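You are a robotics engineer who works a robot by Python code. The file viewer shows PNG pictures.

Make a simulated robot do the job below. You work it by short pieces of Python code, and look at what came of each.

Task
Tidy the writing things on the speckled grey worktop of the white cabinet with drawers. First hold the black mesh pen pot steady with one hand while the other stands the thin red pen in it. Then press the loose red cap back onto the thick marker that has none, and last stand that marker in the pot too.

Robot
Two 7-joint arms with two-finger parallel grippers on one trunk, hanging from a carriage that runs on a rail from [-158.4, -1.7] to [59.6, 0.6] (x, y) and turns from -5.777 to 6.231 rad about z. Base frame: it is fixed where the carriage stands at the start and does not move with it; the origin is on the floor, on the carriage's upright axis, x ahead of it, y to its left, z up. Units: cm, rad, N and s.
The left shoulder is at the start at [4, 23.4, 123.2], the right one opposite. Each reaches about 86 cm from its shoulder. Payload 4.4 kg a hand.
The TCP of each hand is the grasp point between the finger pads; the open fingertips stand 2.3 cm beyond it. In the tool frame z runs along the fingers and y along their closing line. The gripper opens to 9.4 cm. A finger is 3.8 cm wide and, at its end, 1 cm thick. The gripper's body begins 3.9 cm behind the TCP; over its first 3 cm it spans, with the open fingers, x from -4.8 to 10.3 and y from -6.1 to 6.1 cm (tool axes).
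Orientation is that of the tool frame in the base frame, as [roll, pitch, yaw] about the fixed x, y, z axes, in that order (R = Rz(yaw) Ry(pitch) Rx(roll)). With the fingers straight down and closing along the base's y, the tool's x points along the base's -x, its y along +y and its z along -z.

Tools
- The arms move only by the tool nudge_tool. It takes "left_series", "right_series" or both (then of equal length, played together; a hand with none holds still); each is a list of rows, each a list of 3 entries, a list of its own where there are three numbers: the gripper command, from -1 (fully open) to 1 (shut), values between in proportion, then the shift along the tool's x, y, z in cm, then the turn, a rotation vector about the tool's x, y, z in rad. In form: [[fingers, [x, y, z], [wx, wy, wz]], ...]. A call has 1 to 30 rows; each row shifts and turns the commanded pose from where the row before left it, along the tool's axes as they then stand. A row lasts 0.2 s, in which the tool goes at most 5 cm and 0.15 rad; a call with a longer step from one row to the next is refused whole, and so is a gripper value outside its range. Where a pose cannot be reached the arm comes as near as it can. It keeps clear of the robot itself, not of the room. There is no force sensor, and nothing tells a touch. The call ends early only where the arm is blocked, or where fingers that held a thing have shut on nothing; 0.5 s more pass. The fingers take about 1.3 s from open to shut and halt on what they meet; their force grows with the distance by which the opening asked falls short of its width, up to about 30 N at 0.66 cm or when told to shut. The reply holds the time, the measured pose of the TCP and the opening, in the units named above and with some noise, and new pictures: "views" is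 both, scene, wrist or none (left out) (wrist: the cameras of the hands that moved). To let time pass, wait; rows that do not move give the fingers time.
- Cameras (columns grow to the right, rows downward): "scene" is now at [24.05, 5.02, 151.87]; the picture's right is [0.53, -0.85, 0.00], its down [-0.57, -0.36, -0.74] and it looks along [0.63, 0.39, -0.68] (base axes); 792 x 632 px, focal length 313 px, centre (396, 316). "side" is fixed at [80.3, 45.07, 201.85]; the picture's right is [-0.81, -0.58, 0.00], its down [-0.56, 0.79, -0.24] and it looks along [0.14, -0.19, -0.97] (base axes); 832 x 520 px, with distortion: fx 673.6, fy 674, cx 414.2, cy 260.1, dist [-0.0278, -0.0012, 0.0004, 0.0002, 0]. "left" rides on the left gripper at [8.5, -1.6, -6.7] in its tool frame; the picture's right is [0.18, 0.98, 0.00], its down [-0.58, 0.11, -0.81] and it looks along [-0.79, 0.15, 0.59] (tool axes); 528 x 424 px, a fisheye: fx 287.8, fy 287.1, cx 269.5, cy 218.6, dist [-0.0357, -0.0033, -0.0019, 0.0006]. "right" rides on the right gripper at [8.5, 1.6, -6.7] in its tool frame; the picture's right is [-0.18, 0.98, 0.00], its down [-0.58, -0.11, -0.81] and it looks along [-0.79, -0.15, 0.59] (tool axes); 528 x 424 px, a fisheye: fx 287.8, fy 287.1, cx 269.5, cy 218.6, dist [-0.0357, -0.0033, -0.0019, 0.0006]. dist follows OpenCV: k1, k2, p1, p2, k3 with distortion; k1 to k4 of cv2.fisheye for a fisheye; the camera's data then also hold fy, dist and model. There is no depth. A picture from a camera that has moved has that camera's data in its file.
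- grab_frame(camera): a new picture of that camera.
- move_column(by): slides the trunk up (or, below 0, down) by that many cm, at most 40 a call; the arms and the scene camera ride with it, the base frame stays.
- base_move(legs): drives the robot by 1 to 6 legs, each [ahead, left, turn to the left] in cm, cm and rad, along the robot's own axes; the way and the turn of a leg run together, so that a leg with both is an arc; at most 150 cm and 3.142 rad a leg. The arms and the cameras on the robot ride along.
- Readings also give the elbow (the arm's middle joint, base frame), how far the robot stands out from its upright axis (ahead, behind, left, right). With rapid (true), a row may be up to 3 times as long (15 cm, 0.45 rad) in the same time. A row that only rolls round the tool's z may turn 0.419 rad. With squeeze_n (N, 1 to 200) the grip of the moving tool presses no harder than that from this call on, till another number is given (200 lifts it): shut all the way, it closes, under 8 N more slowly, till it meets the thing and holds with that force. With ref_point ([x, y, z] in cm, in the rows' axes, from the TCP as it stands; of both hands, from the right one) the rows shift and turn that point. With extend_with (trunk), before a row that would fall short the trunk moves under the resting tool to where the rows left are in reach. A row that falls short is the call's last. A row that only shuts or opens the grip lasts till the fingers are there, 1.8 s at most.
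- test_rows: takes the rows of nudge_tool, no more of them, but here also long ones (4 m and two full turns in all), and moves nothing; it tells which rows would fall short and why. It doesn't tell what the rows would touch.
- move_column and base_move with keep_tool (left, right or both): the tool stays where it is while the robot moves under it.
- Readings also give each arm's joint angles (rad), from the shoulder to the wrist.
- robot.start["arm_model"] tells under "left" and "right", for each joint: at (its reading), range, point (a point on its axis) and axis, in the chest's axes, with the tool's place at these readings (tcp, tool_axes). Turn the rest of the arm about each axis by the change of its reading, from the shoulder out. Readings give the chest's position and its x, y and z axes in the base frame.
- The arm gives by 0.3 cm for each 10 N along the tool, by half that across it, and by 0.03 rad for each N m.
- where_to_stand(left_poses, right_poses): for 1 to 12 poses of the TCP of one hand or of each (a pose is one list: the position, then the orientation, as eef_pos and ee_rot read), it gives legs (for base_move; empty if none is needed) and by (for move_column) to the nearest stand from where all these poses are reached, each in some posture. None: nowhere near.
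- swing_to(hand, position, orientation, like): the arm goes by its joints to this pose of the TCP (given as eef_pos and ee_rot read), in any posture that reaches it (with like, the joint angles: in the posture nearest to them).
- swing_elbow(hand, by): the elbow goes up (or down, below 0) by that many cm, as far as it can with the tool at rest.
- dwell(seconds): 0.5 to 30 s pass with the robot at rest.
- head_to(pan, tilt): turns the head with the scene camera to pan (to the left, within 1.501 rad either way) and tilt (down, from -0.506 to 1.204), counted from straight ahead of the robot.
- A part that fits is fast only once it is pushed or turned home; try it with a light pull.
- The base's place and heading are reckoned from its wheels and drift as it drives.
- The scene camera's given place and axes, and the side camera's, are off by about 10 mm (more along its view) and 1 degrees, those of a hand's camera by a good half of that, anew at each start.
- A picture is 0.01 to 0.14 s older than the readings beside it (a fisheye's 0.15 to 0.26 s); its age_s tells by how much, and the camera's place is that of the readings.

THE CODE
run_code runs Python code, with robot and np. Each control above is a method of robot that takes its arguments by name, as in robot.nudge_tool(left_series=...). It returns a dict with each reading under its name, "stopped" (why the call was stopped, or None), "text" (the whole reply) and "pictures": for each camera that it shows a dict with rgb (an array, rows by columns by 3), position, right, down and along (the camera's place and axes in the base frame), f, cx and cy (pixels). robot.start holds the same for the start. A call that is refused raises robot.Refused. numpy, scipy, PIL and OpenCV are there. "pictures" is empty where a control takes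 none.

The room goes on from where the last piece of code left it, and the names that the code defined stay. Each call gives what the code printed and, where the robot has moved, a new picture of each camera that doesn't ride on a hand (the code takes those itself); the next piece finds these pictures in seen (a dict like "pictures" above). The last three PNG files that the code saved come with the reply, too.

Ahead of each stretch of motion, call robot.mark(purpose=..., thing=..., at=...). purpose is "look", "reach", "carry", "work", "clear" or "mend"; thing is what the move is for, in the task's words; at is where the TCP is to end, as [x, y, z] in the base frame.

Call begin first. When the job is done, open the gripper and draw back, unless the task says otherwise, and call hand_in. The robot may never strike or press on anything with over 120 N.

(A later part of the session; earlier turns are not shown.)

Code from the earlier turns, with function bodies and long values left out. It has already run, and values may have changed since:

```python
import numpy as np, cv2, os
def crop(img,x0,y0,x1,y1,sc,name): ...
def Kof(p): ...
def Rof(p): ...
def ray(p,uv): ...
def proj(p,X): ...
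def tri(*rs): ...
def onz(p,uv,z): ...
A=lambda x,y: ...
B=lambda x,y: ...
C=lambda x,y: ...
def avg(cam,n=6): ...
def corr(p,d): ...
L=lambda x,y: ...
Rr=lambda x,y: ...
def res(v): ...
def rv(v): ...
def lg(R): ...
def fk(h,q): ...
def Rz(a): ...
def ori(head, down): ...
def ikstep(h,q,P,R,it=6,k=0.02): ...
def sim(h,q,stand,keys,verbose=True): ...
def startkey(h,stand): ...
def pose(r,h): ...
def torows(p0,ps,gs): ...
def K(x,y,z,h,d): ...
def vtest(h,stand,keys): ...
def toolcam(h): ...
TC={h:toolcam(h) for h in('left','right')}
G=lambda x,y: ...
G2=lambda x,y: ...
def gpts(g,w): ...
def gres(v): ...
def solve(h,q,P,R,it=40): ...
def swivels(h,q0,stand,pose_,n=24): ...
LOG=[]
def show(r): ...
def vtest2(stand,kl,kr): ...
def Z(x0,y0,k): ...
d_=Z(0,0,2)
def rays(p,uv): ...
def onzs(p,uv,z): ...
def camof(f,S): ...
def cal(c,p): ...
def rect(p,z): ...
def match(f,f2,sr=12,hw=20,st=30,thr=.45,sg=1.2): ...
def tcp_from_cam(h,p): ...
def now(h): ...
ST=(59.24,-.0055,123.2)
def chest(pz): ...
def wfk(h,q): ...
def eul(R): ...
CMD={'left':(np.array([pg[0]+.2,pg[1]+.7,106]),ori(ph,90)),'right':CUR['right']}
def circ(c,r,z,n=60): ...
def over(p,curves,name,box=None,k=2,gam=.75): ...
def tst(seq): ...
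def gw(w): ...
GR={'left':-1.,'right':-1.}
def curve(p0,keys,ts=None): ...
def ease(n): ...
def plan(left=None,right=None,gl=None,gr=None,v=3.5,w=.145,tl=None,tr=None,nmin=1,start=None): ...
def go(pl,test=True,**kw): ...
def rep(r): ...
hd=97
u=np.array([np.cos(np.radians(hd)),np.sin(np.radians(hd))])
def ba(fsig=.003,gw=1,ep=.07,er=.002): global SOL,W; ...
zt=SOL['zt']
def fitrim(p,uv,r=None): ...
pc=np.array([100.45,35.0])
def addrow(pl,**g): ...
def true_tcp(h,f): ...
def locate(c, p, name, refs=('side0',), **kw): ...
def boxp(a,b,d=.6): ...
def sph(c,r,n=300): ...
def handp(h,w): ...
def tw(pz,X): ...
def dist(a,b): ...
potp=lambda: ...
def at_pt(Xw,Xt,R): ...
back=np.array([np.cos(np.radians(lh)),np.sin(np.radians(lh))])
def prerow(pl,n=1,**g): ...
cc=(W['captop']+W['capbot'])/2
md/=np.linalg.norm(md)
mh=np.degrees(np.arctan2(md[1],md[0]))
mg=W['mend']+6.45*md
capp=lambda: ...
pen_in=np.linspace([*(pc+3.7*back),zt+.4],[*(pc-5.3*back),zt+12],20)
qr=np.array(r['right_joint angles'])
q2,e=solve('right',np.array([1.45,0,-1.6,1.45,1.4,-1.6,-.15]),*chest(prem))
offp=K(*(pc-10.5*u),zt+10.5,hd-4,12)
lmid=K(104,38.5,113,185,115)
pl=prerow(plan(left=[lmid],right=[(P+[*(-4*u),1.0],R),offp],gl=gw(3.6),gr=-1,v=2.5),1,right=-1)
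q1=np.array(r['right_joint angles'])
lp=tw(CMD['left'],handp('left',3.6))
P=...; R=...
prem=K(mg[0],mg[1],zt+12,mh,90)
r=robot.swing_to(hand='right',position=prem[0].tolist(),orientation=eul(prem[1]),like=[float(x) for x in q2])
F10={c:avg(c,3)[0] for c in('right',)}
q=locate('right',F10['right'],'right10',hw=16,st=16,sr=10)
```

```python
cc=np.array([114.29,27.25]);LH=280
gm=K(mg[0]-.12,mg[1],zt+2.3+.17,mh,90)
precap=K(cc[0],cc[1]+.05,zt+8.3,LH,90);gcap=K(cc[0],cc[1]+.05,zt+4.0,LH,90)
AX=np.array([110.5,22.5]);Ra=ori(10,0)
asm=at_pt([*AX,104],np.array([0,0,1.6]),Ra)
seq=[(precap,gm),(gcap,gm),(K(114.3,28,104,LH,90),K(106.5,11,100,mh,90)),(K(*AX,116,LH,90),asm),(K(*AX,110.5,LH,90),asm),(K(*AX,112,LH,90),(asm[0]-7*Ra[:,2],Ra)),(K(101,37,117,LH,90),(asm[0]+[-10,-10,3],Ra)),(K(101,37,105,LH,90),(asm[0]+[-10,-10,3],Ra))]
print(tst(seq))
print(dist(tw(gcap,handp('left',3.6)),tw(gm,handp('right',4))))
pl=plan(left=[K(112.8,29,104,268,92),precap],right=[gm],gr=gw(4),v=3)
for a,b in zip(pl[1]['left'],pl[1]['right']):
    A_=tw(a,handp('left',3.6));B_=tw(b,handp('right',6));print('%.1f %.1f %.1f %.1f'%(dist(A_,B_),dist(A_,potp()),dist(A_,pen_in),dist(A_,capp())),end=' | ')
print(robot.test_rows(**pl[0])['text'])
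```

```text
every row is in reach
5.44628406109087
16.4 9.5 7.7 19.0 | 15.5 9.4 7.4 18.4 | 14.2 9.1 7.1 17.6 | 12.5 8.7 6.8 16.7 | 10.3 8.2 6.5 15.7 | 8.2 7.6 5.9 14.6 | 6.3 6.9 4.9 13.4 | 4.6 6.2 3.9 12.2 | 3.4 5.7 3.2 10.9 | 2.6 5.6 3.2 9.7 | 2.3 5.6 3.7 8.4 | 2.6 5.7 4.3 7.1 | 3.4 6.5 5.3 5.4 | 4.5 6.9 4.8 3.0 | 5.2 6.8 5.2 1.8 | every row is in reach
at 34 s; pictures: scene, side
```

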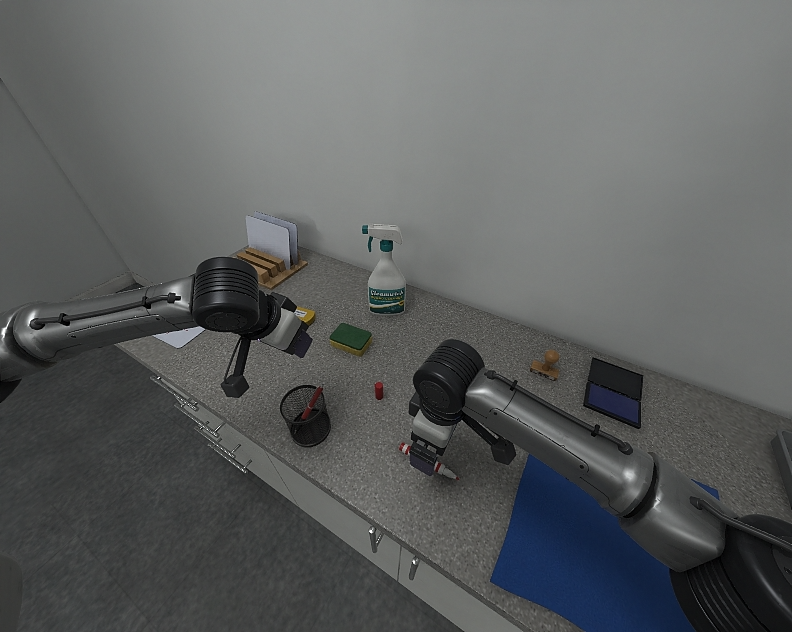

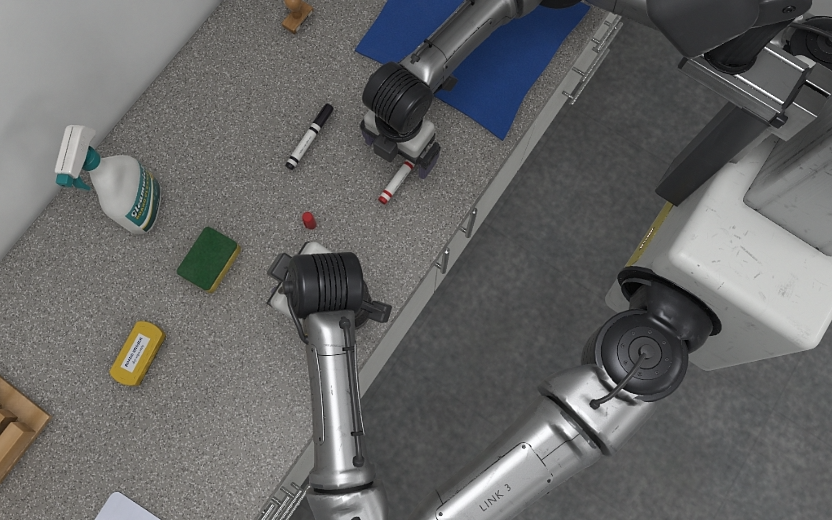

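```python
pl=plan(left=[K(113.8,31.5,105.5,270,92),precap],right=[gm],gr=gw(4),v=3)
m=[]
for a,b in zip(pl[1]['left'],pl[1]['right']):
    A_=tw(a,handp('left',3.6));B_=tw(b,handp('right',6));m.append([dist(A_,B_),dist(A_,potp()),dist(A_,pen_in),dist(A_,capp())])
print(np.min(m,0));assert np.min(m,0)[:3].min()>3
robot.mark(purpose='reach',thing='thick marker and its loose red cap',at=gm[0].tolist())
r=go(pl)
F11={c:avg(c,3)[0] for c in('left','right')}
qr_=locate('right',F11['right'],'right11',hw=14,st=14,sr=10);ql_=locate('left',F11['left'],'left11',hw=14,st=14,sr=10)
for h in('left','right'):
    tp=true_tcp(h,h+'11');print(h,tp[0],tp[0]-CMD[h][0],lg(tp[1]@CMD[h][1].T))
cv=[np.linspace(W['mend'],W['mtip'],24),circ(cc,.86,zt,16),circ(cc,.86,zt+4.15,16)]
over(ql_,cv,'a.png');over(qr_,cv,'b.png')
```

```text
[5.199 6.705 4.817 1.846]
18 rows; stopped: None t 37.7
left [114.3   27.3   99.09] dP [ 0.01   0.    -0.166] dR [-0.002  0.001 -0.001] w 3.63 q [1.306, 0.831, -1.403, 1.676, 1.393, -1.56, 2.583] elb [90.25, 49.38, 116.43]
right [106.54  10.63  93.41] dP [ 0.061 -0.081 -0.016] dR [ 0.    -0.001 -0.002] w 4.02 q [1.295, 0.03, -1.602, 1.457, 1.299, -1.503, -0.152] elb [98.92, -21.14, 112.39]
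chest [59.25, 0.67, 123.01] {"left joints allow a turn about the tool's z of": [5.585, -0.349], "right joints allow a turn about the tool's z of": [3.491, -2.793]}
right11 side0 130 [ 0.109 -0.085  0.   ]
right11 side0 135 [0.008 0.005 0.   ]
right11 e [-0.083 -0.058 -0.133 -0.003  0.001  0.002] med 0.011659161502393545
left11 side0 298 [-0.078 -0.164  0.   ]
left11 side0 284 [0.01  0.004 0.   ]
left11 e [-0.05  -0.084 -0.208 -0.001  0.006  0.001] med 0.01564516824527118
left [114.338  27.277  99.225] [ 0.048 -0.023 -0.031] [-0.001  0.004  0.002]
right [106.614  10.677  93.468] [ 0.134 -0.034  0.042] [-0.     0.001 -0.002]
at 38 s; pictures: scene, side, a.png, b.png
```

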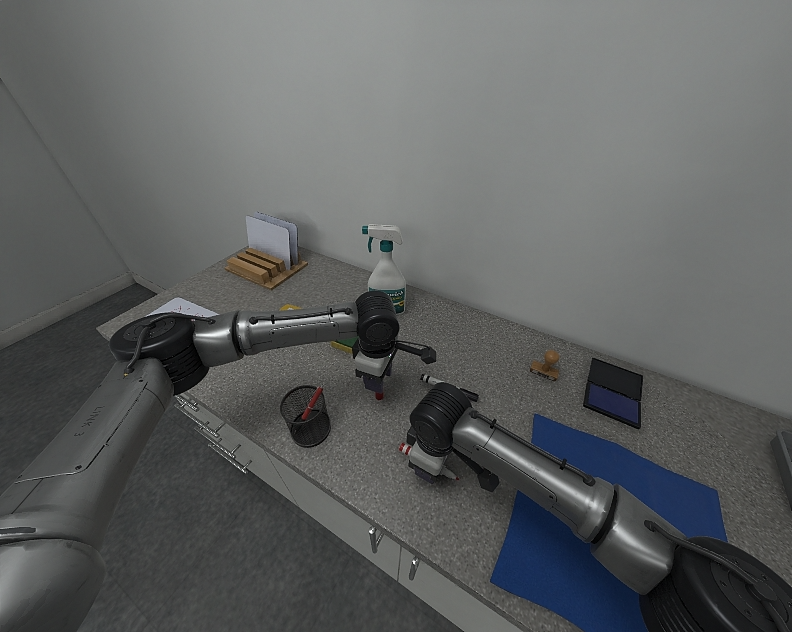

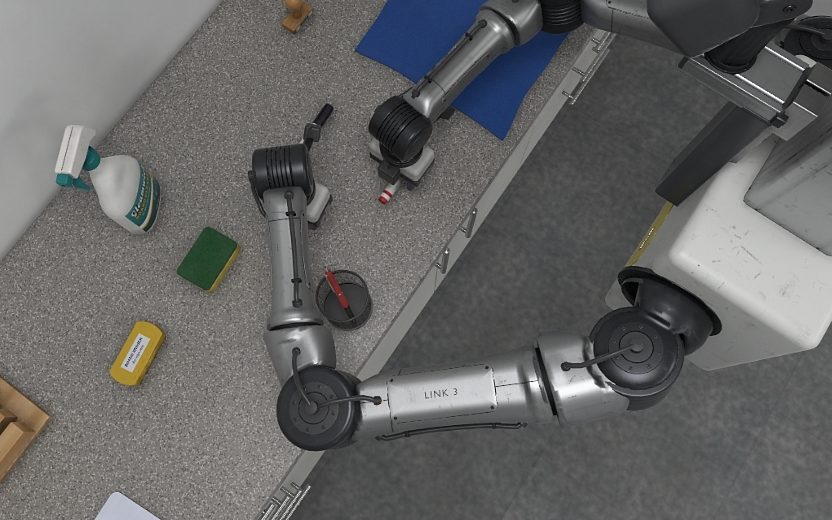

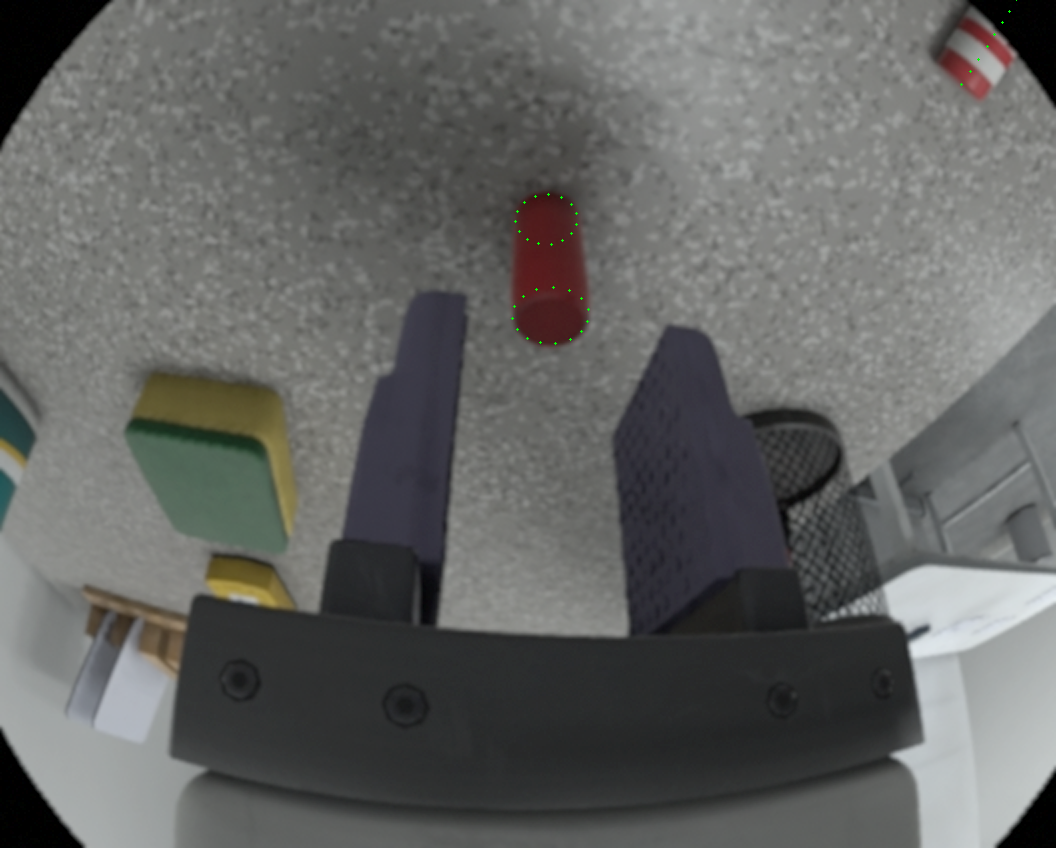

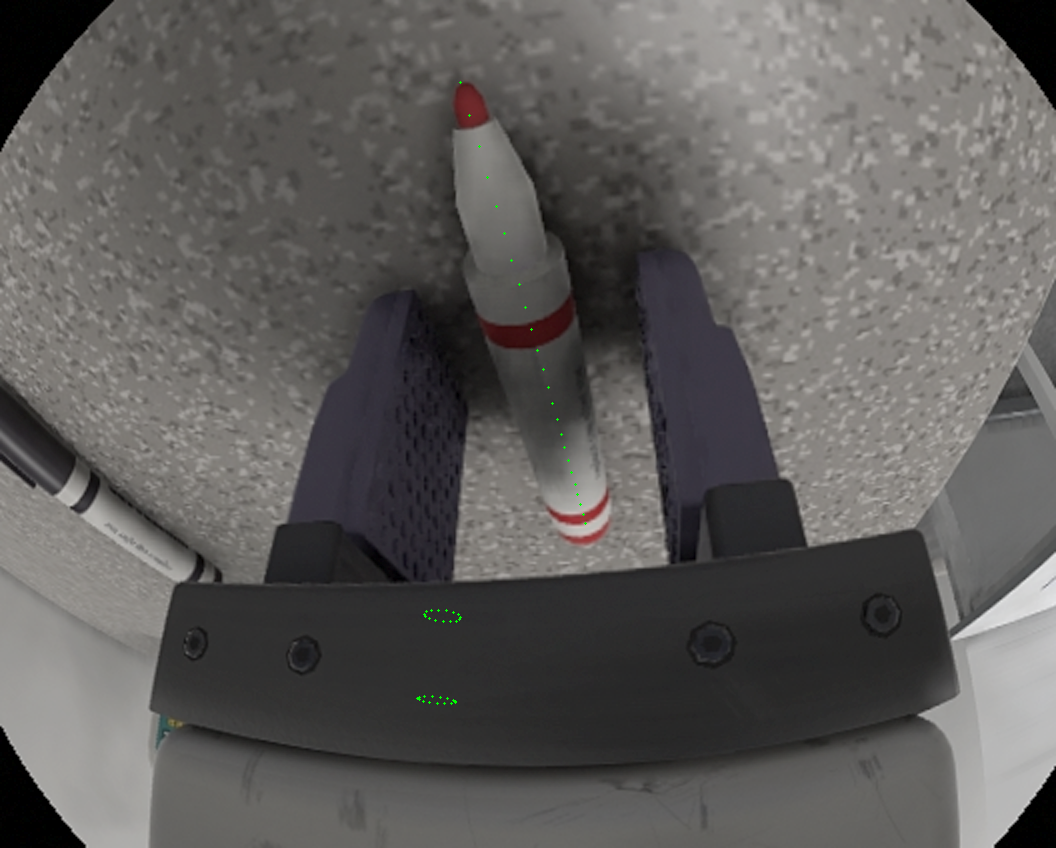

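```python
gcap=K(cc[0]-.05,cc[1]+.02,zt+3.92,LH,90)
robot.mark(purpose='reach',thing='loose red cap',at=gcap[0].tolist())
r=go(addrow(plan(left=[gcap],right=[CMD['right']],gr=gw(3.2),gl=gw(3.2),v=1.6),left=1,right=1),squeeze_n=200)
F12={c:avg(c,4)[0] for c in('left','right')}
qr_=locate('right',F12['right'],'right12',hw=14,st=14,sr=10);ql_=locate('left',F12['left'],'left12',hw=14,st=14,sr=10)
TP={}
for h in('left','right'):
    tp=true_tcp(h,h+'12');TP[h]=tp;print(h,tp[0],tp[0]-CMD[h][0],lg(tp[1]@CMD[h][1].T))
cv=[np.linspace(W['mend'],W['mtip'],24),circ(cc,.86,zt,16),circ(cc,.86,zt+4.15,16)]
over(ql_,cv,'a.png',gam=.6);over(qr_,cv,'b.png',gam=.6)
```

```text
5 rows; stopped: None t 39.8
left [114.33  27.29  94.97] dP [0.09  0.02  0.094] dR [-0.002  0.001 -0.001] w 1.76 q [1.237, 0.815, -1.421, 1.641, 1.339, -1.494, 2.569] elb [89.93, 49.17, 114.18]
right [106.51  10.62  93.4 ] dP [ 0.031 -0.091 -0.026] dR [-0.     0.001 -0.002] w 1.57 q [1.293, 0.03, -1.602, 1.459, 1.299, -1.503, -0.152] elb [98.92, -21.14, 112.39]
chest [59.24, 0.66, 123.01] {"left joints allow a turn about the tool's z of": [5.585, -0.349], "right joints allow a turn about the tool's z of": [3.491, -2.793]}
right12 side0 162 [ 0.157 -0.033  0.   ]
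right12 side0 171 [0.008 0.002 0.   ]
right12 e [-0.097 -0.038 -0.127 -0.002  0.     0.002] med 0.011077084574665719
left12 side0 158 [-0.027  0.072  0.   ]
left12 side0 165 [0.004 0.002 0.   ]
left12 e [-0.007  0.046 -0.164 -0.     0.003 -0.   ] med 0.009708975658817565
left [114.292  27.248  94.912] [ 0.052 -0.022  0.035] [-0.001  0.003 -0.   ]
right [106.602  10.68   93.471] [ 0.123 -0.031  0.044] [-0.     0.001 -0.002]
at 40 s; pictures: scene, side, a.png, b.png
```

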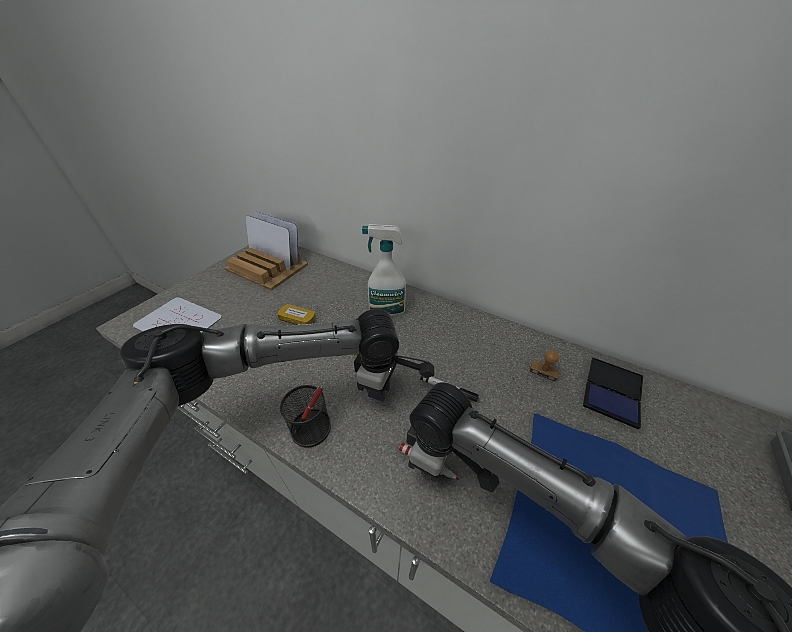

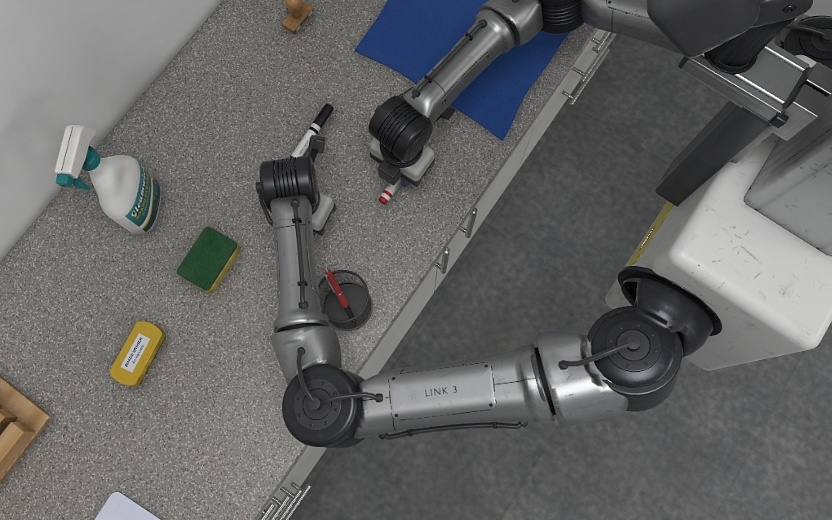

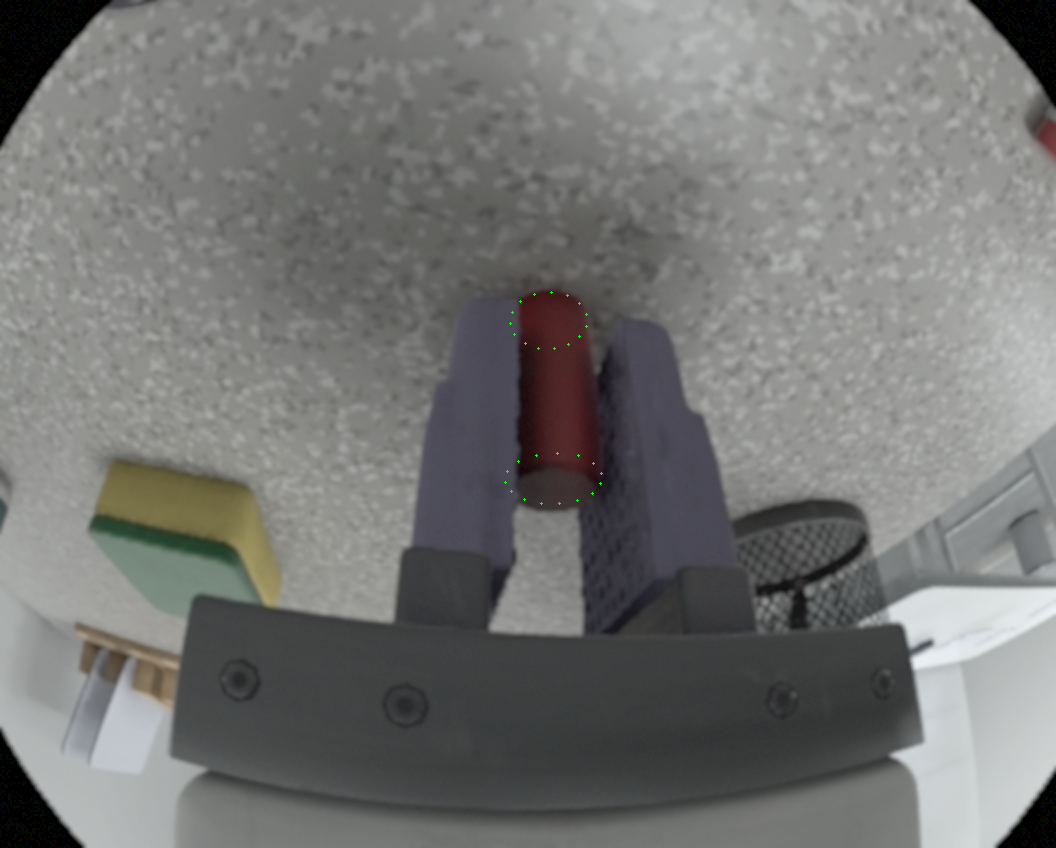

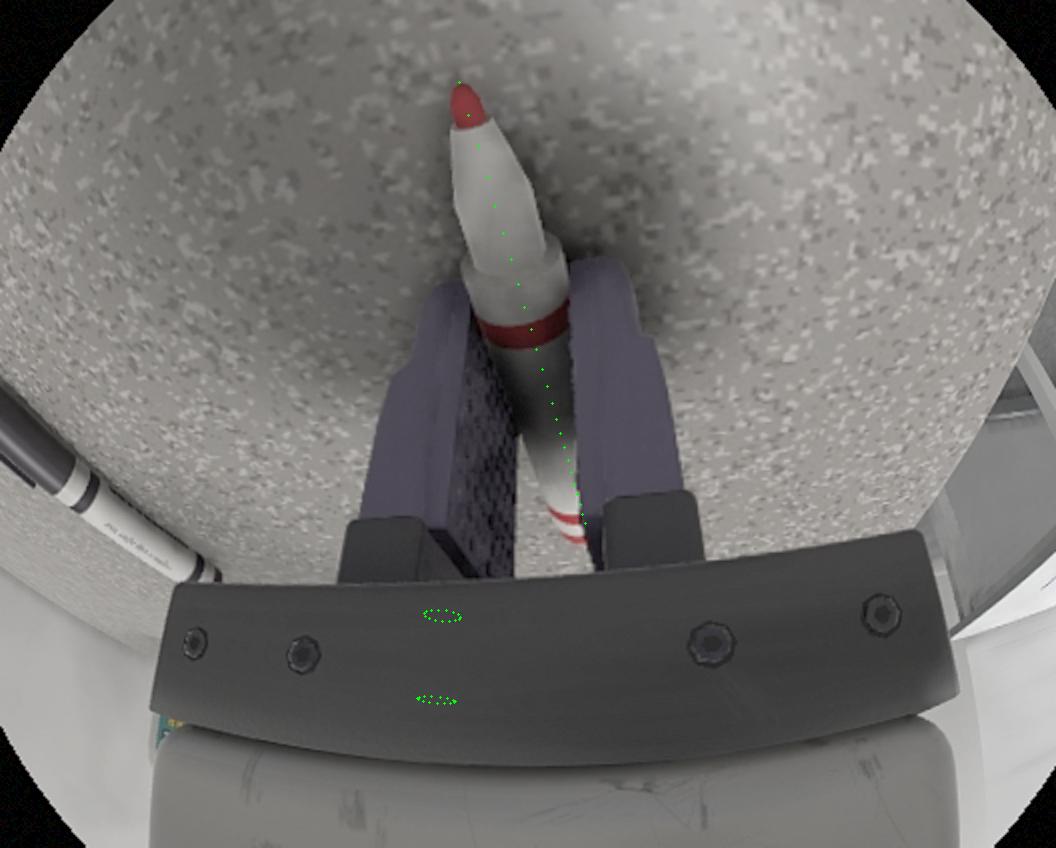

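```python
def tt(pz,X): return (np.asarray(X)-pz[0])@pz[1]
zax=zt+.85
mt=tt(TP['right'],onz(qr_,d_(460,84),zax));ms=tt(TP['right'],onz(qr_,d_(511,252),zax));mc=tt(TP['right'],onz(qr_,d_(493,196),zax));mb=tt(TP['right'],np.r_[W['mend'][:2],zax])
print(mt,mc,ms,mb)
for a_,b_ in[((461,262),(561,243)),((454,206),(532,186))]:
    o_,d1=ray(qr_,d_(*a_));_,d2=ray(qr_,d_(*b_));c0=onz(qr_,d_((a_[0]+b_[0])/2,(a_[1]+b_[1])/2),zax);print('dia',np.linalg.norm(d1-d2)*np.linalg.norm(c0-o_))
cm=np.array([0.02,0,3.96])
def cyl(a,b,r_,n=10,m=12):
    a=np.array(a,float);b=np.array(b,float);d=(b-a)/np.linalg.norm(b-a);e1=np.cross(d,[.3,.9,.1]);e1/=np.linalg.norm(e1);e2=np.cross(d,e1);an=np.linspace(0,2*np.pi,m,endpoint=False)
    return (np.linspace(a,b,n)[:,None]+r_*(np.cos(an)[:,None]*e1+np.sin(an)[:,None]*e2)).reshape(-1,3)
RP=np.vstack([handp('right',1.6),cyl(mb,ms,.85),cyl(ms,mt,.5,4)]);LP=np.vstack([handp('left',1.8),cyl(cm,cm-[0,0,4.3],.9,6)])
AX=np.array([111.0,22.5])
asm=at_pt([*AX,108.5],mt,Ra);RL=ori(LH,90);pre=at_pt([*AX,109.2],cm,RL)
Pl,_=CMD['left'];Pr,Rr_=CMD['right']
pl=plan(left=[(Pl+[0,0,5],RL),(np.array([113.8,26.5,112]),RL),(pre[0]+[1,1.5,1.5],RL),pre],tl=[.14,.5,.82,1],right=[(Pr+[0,0,3.5],Rr_),asm],v=3,w=.14)
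for a,b in zip(pl[1]['left'],pl[1]['right']):
    A_=tw(a,LP);B_=tw(b,RP);print('%.1f %.1f %.1f z%.1f'%(dist(A_,B_),dist(A_,pen_in),dist(B_,potp()),B_[:,2].min()-zt),end=' | ')
print(robot.test_rows(**pl[0])['text'])
```

```text
[ 5.756 -0.006  1.665] [ 3.823 -0.004  1.664] [2.716 0.026 1.664] [-6.481  0.014  1.664]
dia 1.6553787026568354
dia 1.2204094349846615
5.3 5.1 14.4 z1.0 | 5.3 5.1 14.4 z3.0 | 5.3 5.1 14.4 z3.8 | 5.3 5.1 14.4 z4.2 | 5.3 5.2 14.3 z4.7 | 5.2 5.6 14.3 z5.0 | 5.1 6.2 14.2 z5.4 | 5.1 7.1 14.0 z5.6 | 5.1 7.6 13.9 z5.9 | 4.9 7.7 13.7 z6.1 | 4.8 8.0 13.6 z6.3 | 4.4 8.5 13.4 z6.4 | 4.0 9.1 13.1 z6.4 | 3.6 9.6 12.9 z6.5 | 3.4 10.0 12.7 z6.4 | 3.3 10.3 12.4 z6.4 | 3.3 10.6 12.2 z6.3 | 3.6 11.0 11.9 z6.1 | 4.0 11.3 11.2 z6.0 | 4.7 11.5 10.5 z5.8 | 5.4 11.8 9.8 z5.6 | 4.9 12.0 9.1 z5.4 | 4.6 12.3 8.5 z5.2 | 4.7 12.4 8.0 z5.1 | 4.9 12.5 7.3 z5.0 | 5.1 12.6 6.5 z4.9 | 4.5 12.5 5.9 z4.9 | 2.9 12.4 5.5 z5.0 | 1.5 12.3 5.3 z5.1 | 0.9 12.2 5.3 z5.2 | 0.8 12.1 5.3 z5.3 | Traceback (most recent call last):
  File "code35", line 19, in <module>
    print(robot.test_rows(**pl[0])['text'])
          ~~~~~~~~~~~~~~~^^^^^^^^^
Refused: the rows must be a list of 1 to 30 entries
at 40 s; pictures: none, as the robot has not moved
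```

```python
pl=plan(left=[(Pl+[0,0,4],RL),(np.array([114.0,26.8,112]),RL),(pre[0]+[1,1.5,1.2],RL),pre],tl=[.13,.52,.83,1],right=[(Pr+[0,0,3.5],Rr_),asm],tr=[.13,1],v=3,w=.14)
m=[]
for a,b in zip(pl[1]['left'],pl[1]['right']):
    A_=tw(a,LP);B_=tw(b,RP);m.append([dist(A_,B_),dist(A_,pen_in),dist(B_,potp()),B_[:,2].min()-zt])
m=np.array(m);print(m.T.round(1));assert m[:-3,0].min()>2.8
robot.mark(purpose='carry',thing='loose red cap and thick marker',at=pre[0].tolist())
r=go(pl)
F13={c:avg(c,4)[0] for c in('left','right','scene')}
def camat(h,pz,p):
    m=cal(h,TC[h]);q=dict(m);q['position']=tw(pz,m['position']);q['right'],q['down'],q['along']=(pz[1]@Rof(m)).T;q['rgb']=p['rgb'];return q
def curves(L_,R_): return [tw(R_,np.linspace(mb,mt,25)),tw(R_,cyl(ms,ms+[.001,0,0],.83,1,16)),tw(L_,cyl(cm,cm-[0,0,4.3],.88,2,16))]
cv=curves(CMD['left'],CMD['right'])
over(camat('left',CMD['left'],F13['left']),cv,'a.png',(130,0,400,280),4,gam=.6);over(camat('right',CMD['right'],F13['right']),cv,'b.png',(120,0,390,280),4,gam=.6)
over(cal('scene',F13['scene']),[],'c.png',(320,250,480,420),6)
```

```text
[[ 5.4  5.4  5.4  5.4  5.5  5.5  5.5  5.4  5.1  4.9  4.8  4.7  4.8  4.4  4.   3.8  3.7  3.6  3.7  4.1  4.7  5.5  5.1  4.6  4.6  4.8  5.   4.5  2.8
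   1.4  0.9  0.8]
 [ 5.1  5.1  5.1  5.1  5.1  5.3  5.7  6.4  7.2  7.6  7.7  8.1  8.6  9.1  9.6 10.  10.3 10.5 10.8 11.1 11.3 11.6 11.8 12.  12.2 12.3 12.4 12.4 12.3
  12.3 12.2 12.1]
 [14.4 14.4 14.4 14.4 14.4 14.4 14.4 14.3 14.2 14.  13.9 13.7 13.5 13.3 13.1 12.8 12.5 12.3 12.  11.3 10.5  9.8  9.1  8.5  8.   7.3  6.5  5.9  5.5
   5.3  5.3  5.3]
 [ 0.4  1.2  2.2  3.   3.6  4.   4.3  4.6  4.9  5.2  5.4  5.6  5.8  5.9  5.9  5.9  5.9  5.9  5.8  5.7  5.5  5.4  5.2  5.1  5.   4.9  4.9  4.9  5.
   5.1  5.2  5.3]]
Traceback (most recent call last):
  File "code36", line 8, in <module>
    r=go(pl)
  File "code18", line 25, in go
    out,pp=pl;n=len(list(out.values())[0]);assert n<=30,n
                                                  ^^^^^
AssertionError: 32
at 40 s; pictures: none, as the robot has not moved
```

```python
def mix(a,b,t,tp=None): return a[0]+(b[0]-a[0])*(t if tp is None else tp),a[1]@rv(t*lg(a[1].T@b[1]))
a0=(Pr+[0,0,3.5],Rr_)
rk=[a0]+[(mix(a0,asm,t)[0]+[0,0,dz],mix(a0,asm,t)[1]) for t,dz in((.08,1.2),(.3,1.6),(.55,1.1),(.8,.5))]+[asm]
pl=plan(left=[(Pl+[0,0,4],RL),(np.array([114.0,26.8,111.5]),RL),(pre[0]+[1,1.5,1.0],RL),pre],tl=[.13,.52,.83,1],right=rk,tr=[.12,.215,.40,.615,.83,1],v=3,w=.14)
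m=[]
for a,b in zip(pl[1]['left'],pl[1]['right']):
    A_=tw(a,LP);B_=tw(b,RP);m.append([dist(A_,B_),dist(A_,pen_in),dist(B_,potp()),B_[:,2].min()-zt])
m=np.array(m);print(m.T.round(1));assert m[:-3,0].min()>2.5
robot.mark(purpose='carry',thing='loose red cap and thick marker',at=pre[0].tolist())
r=go(pl)
F13={c:avg(c,4)[0] for c in('left','right','scene')}
def camat(h,pz,p):
    m=cal(h,TC[h]);q=dict(m);q['position']=tw(pz,m['position']);q['right'],q['down'],q['along']=(pz[1]@Rof(m)).T;q['rgb']=p['rgb'];return q
def curves(L_,R_): return [tw(R_,np.linspace(mb,mt,25)),tw(R_,cyl(ms,ms+[.001,0,0],.83,1,16)),tw(L_,cyl(cm,cm-[0,0,4.3],.88,2,16))]
cv=curves(CMD['left'],CMD['right'])
over(camat('left',CMD['left'],F13['left']),cv,'a.png',(130,0,400,280),4,gam=.6);over(camat('right',CMD['right'],F13['right']),cv,'b.png',(120,0,390,280),4,gam=.6)
over(cal('scene',F13['scene']),[],'c.png',(320,250,480,420),6)
```

```text
[[ 5.4  5.4  5.4  5.1  4.5  4.3  4.3  4.3  4.6  5.2  6.1  6.7  6.1  5.6  5.4  5.6  5.7  4.8  3.2  1.7  1.   0.8]
 [ 5.1  5.1  5.1  5.2  5.7  6.7  7.6  7.8  8.4  9.   9.7 10.1 10.5 10.9 11.4 11.7 12.  12.2 12.3 12.2 12.2 12.1]
 [14.4 14.4 14.4 14.3 13.8 13.4 13.  12.5 11.5 10.5  9.6  8.9  8.2  7.7  7.2  6.4  5.8  5.4  5.2  5.2  5.2  5.3]
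 [ 0.6  1.9  3.2  4.1  4.5  4.7  4.7  4.7  4.5  4.4  4.3  4.1  4.1  4.   4.   4.1  4.2  4.4  4.6  4.9  5.2  5.3]]
22 rows; stopped: None t 44.7
left [110.98  22.66 113.06] dP [-0.017  0.14  -0.1  ] dR [-0.002  0.001 -0.001] w 1.76 q [1.51, 0.789, -1.311, 1.82, 1.585, -1.791, 2.78] elb [92.11, 48.08, 122.34]
right [109.46  22.12 102.74] dP [ 0.098 -0.085 -0.004] dR [-0.005 -0.003 -0.001] w 1.57 q [1.532, -0.34, -2.147, 1.489, 0.052, -1.644, -1.011] elb [97.87, -7.8, 120.26]
chest [59.2, 0.78, 123.15] {"left joints allow a turn about the tool's z of": [5.76, -0.175], "right joints allow a turn about the tool's z of": [4.363, -2.094]}
at 45 s; pictures: scene, side, a.png, b.png, c.png
```

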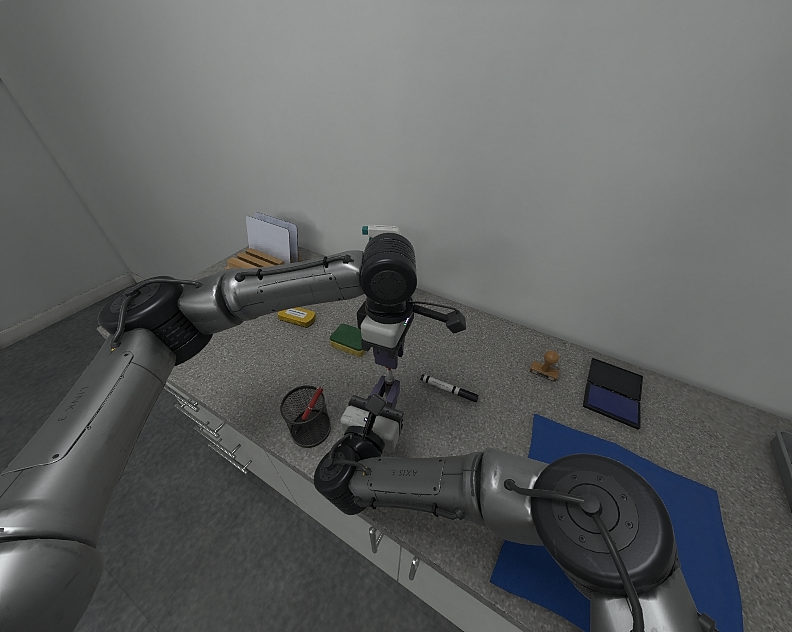

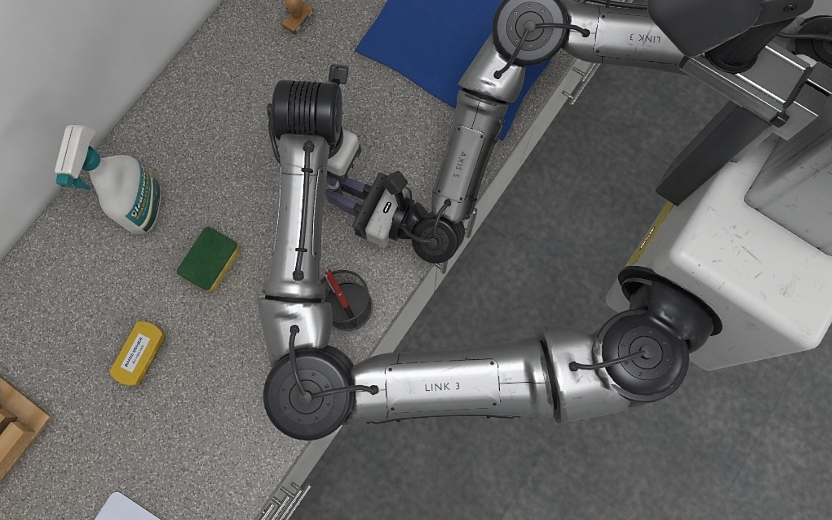

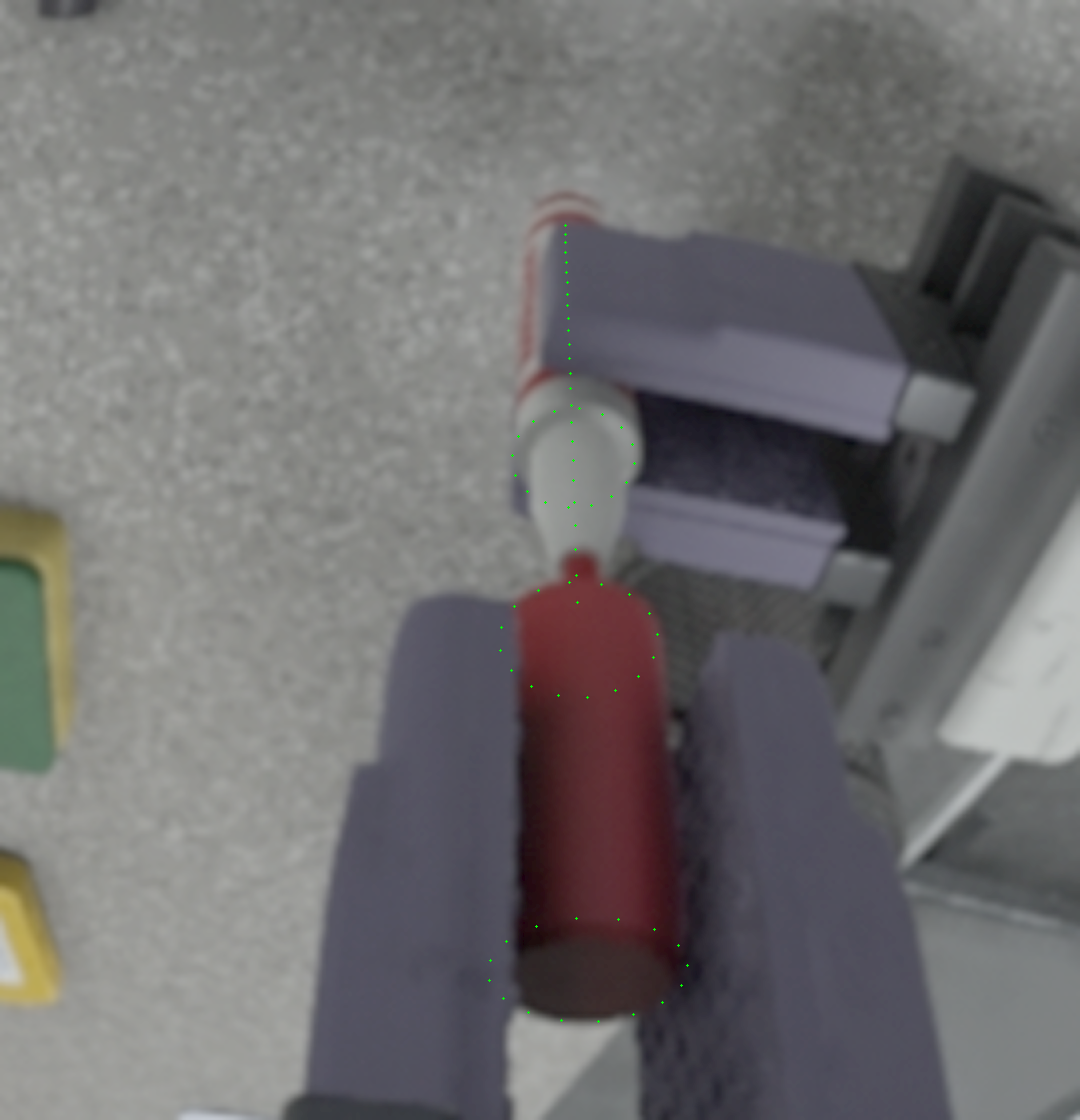

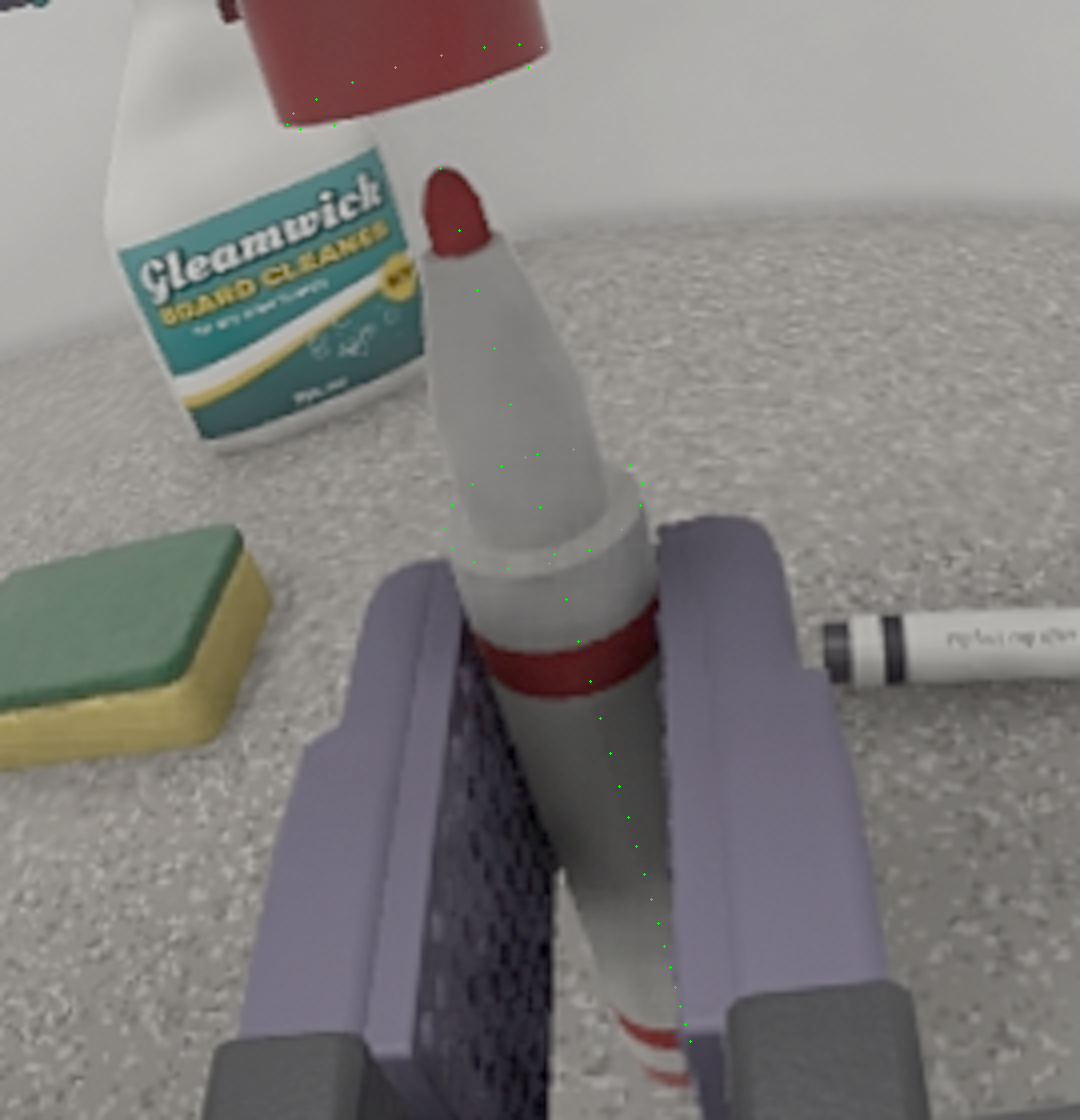

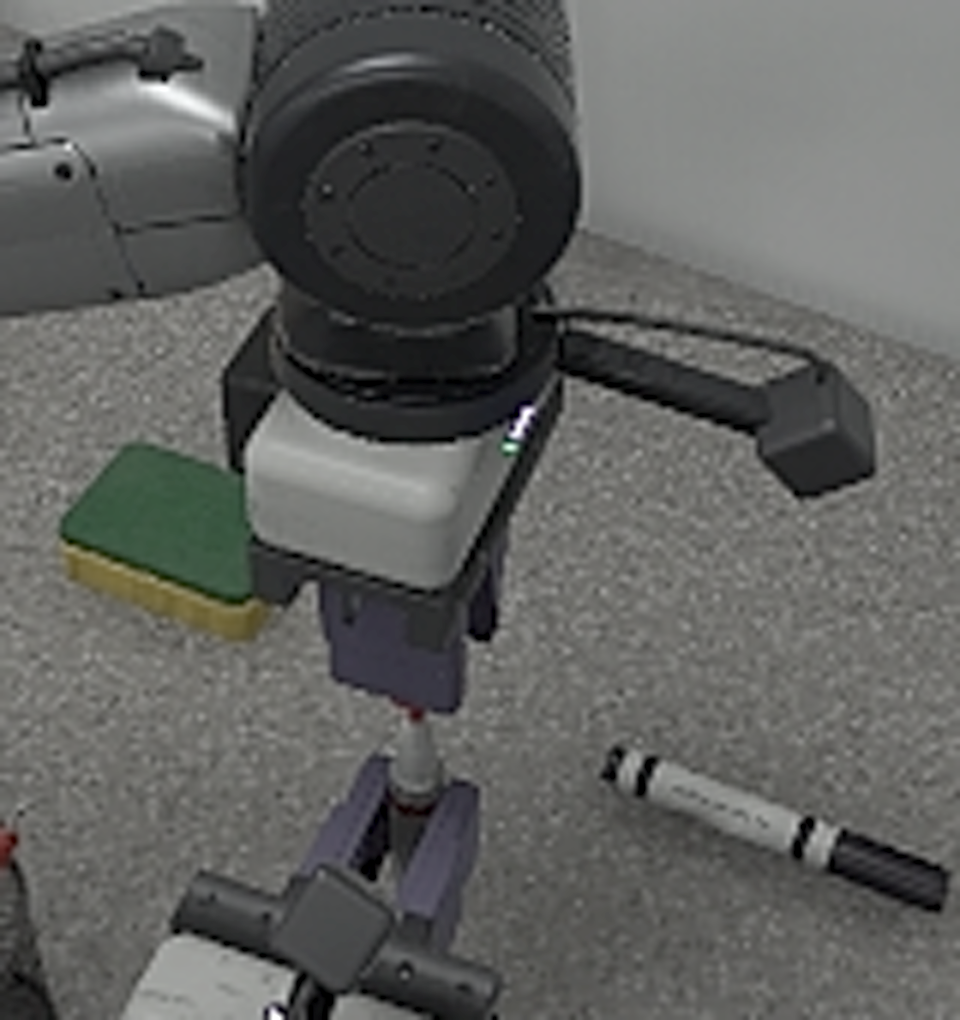

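```python
seat=at_pt(tw(asm,ms)+.03*RL[:,1],cm,RL);print(seat[0]-pre[0])
robot.mark(purpose='work',thing='loose red cap onto the thick marker',at=(seat[0]-[0,0,.6]).tolist())
def lin(h,ps,g=None):
    return {h+'_series':torows(CMD[h],ps,GR[h] if g is None else g)},{h:list(ps)}
r=go(lin('left',[(seat[0]+[0,0,z],RL) for z in(3.3,2.7,2.1,1.6,1.15,.75,.4,.1,-.2,-.45,-.6)]))
def look2(n=3):
    F={c:avg(c,n)[0] for c in('left','right')}
    cv=curves(CMD['left'],CMD['right'])
    over(camat('left',CMD['left'],F['left']),cv[2:],'a.png',(130,0,400,280),4,gam=.6);over(camat('right',CMD['right'],F['right']),cv[1:2],'b.png',(120,0,390,280),4,gam=.6)
    return F
F14=look2()
```

```text
[-0.024 -0.036 -3.74 ]
11 rows; stopped: None t 47.0
left [111.04  22.59 109.4 ] dP [0.068 0.106 0.58 ] dR [-0.005  0.003 -0.001] w 1.76 q [1.443, 0.796, -1.332, 1.833, 1.525, -1.735, 2.775] elb [91.62, 48.4, 120.28]
right [109.37  22.07 102.6 ] dP [ 0.008 -0.135 -0.144] dR [-0.005  0.007 -0.001] w 1.57 q [1.529, -0.34, -2.145, 1.487, 0.059, -1.639, -1.011] elb [97.51, -7.9, 120.16]
chest [59.2, 0.78, 123.13] {"left joints allow a turn about the tool's z of": [5.76, -0.175]}
at 47 s; pictures: scene, side, a.png, b.png
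```

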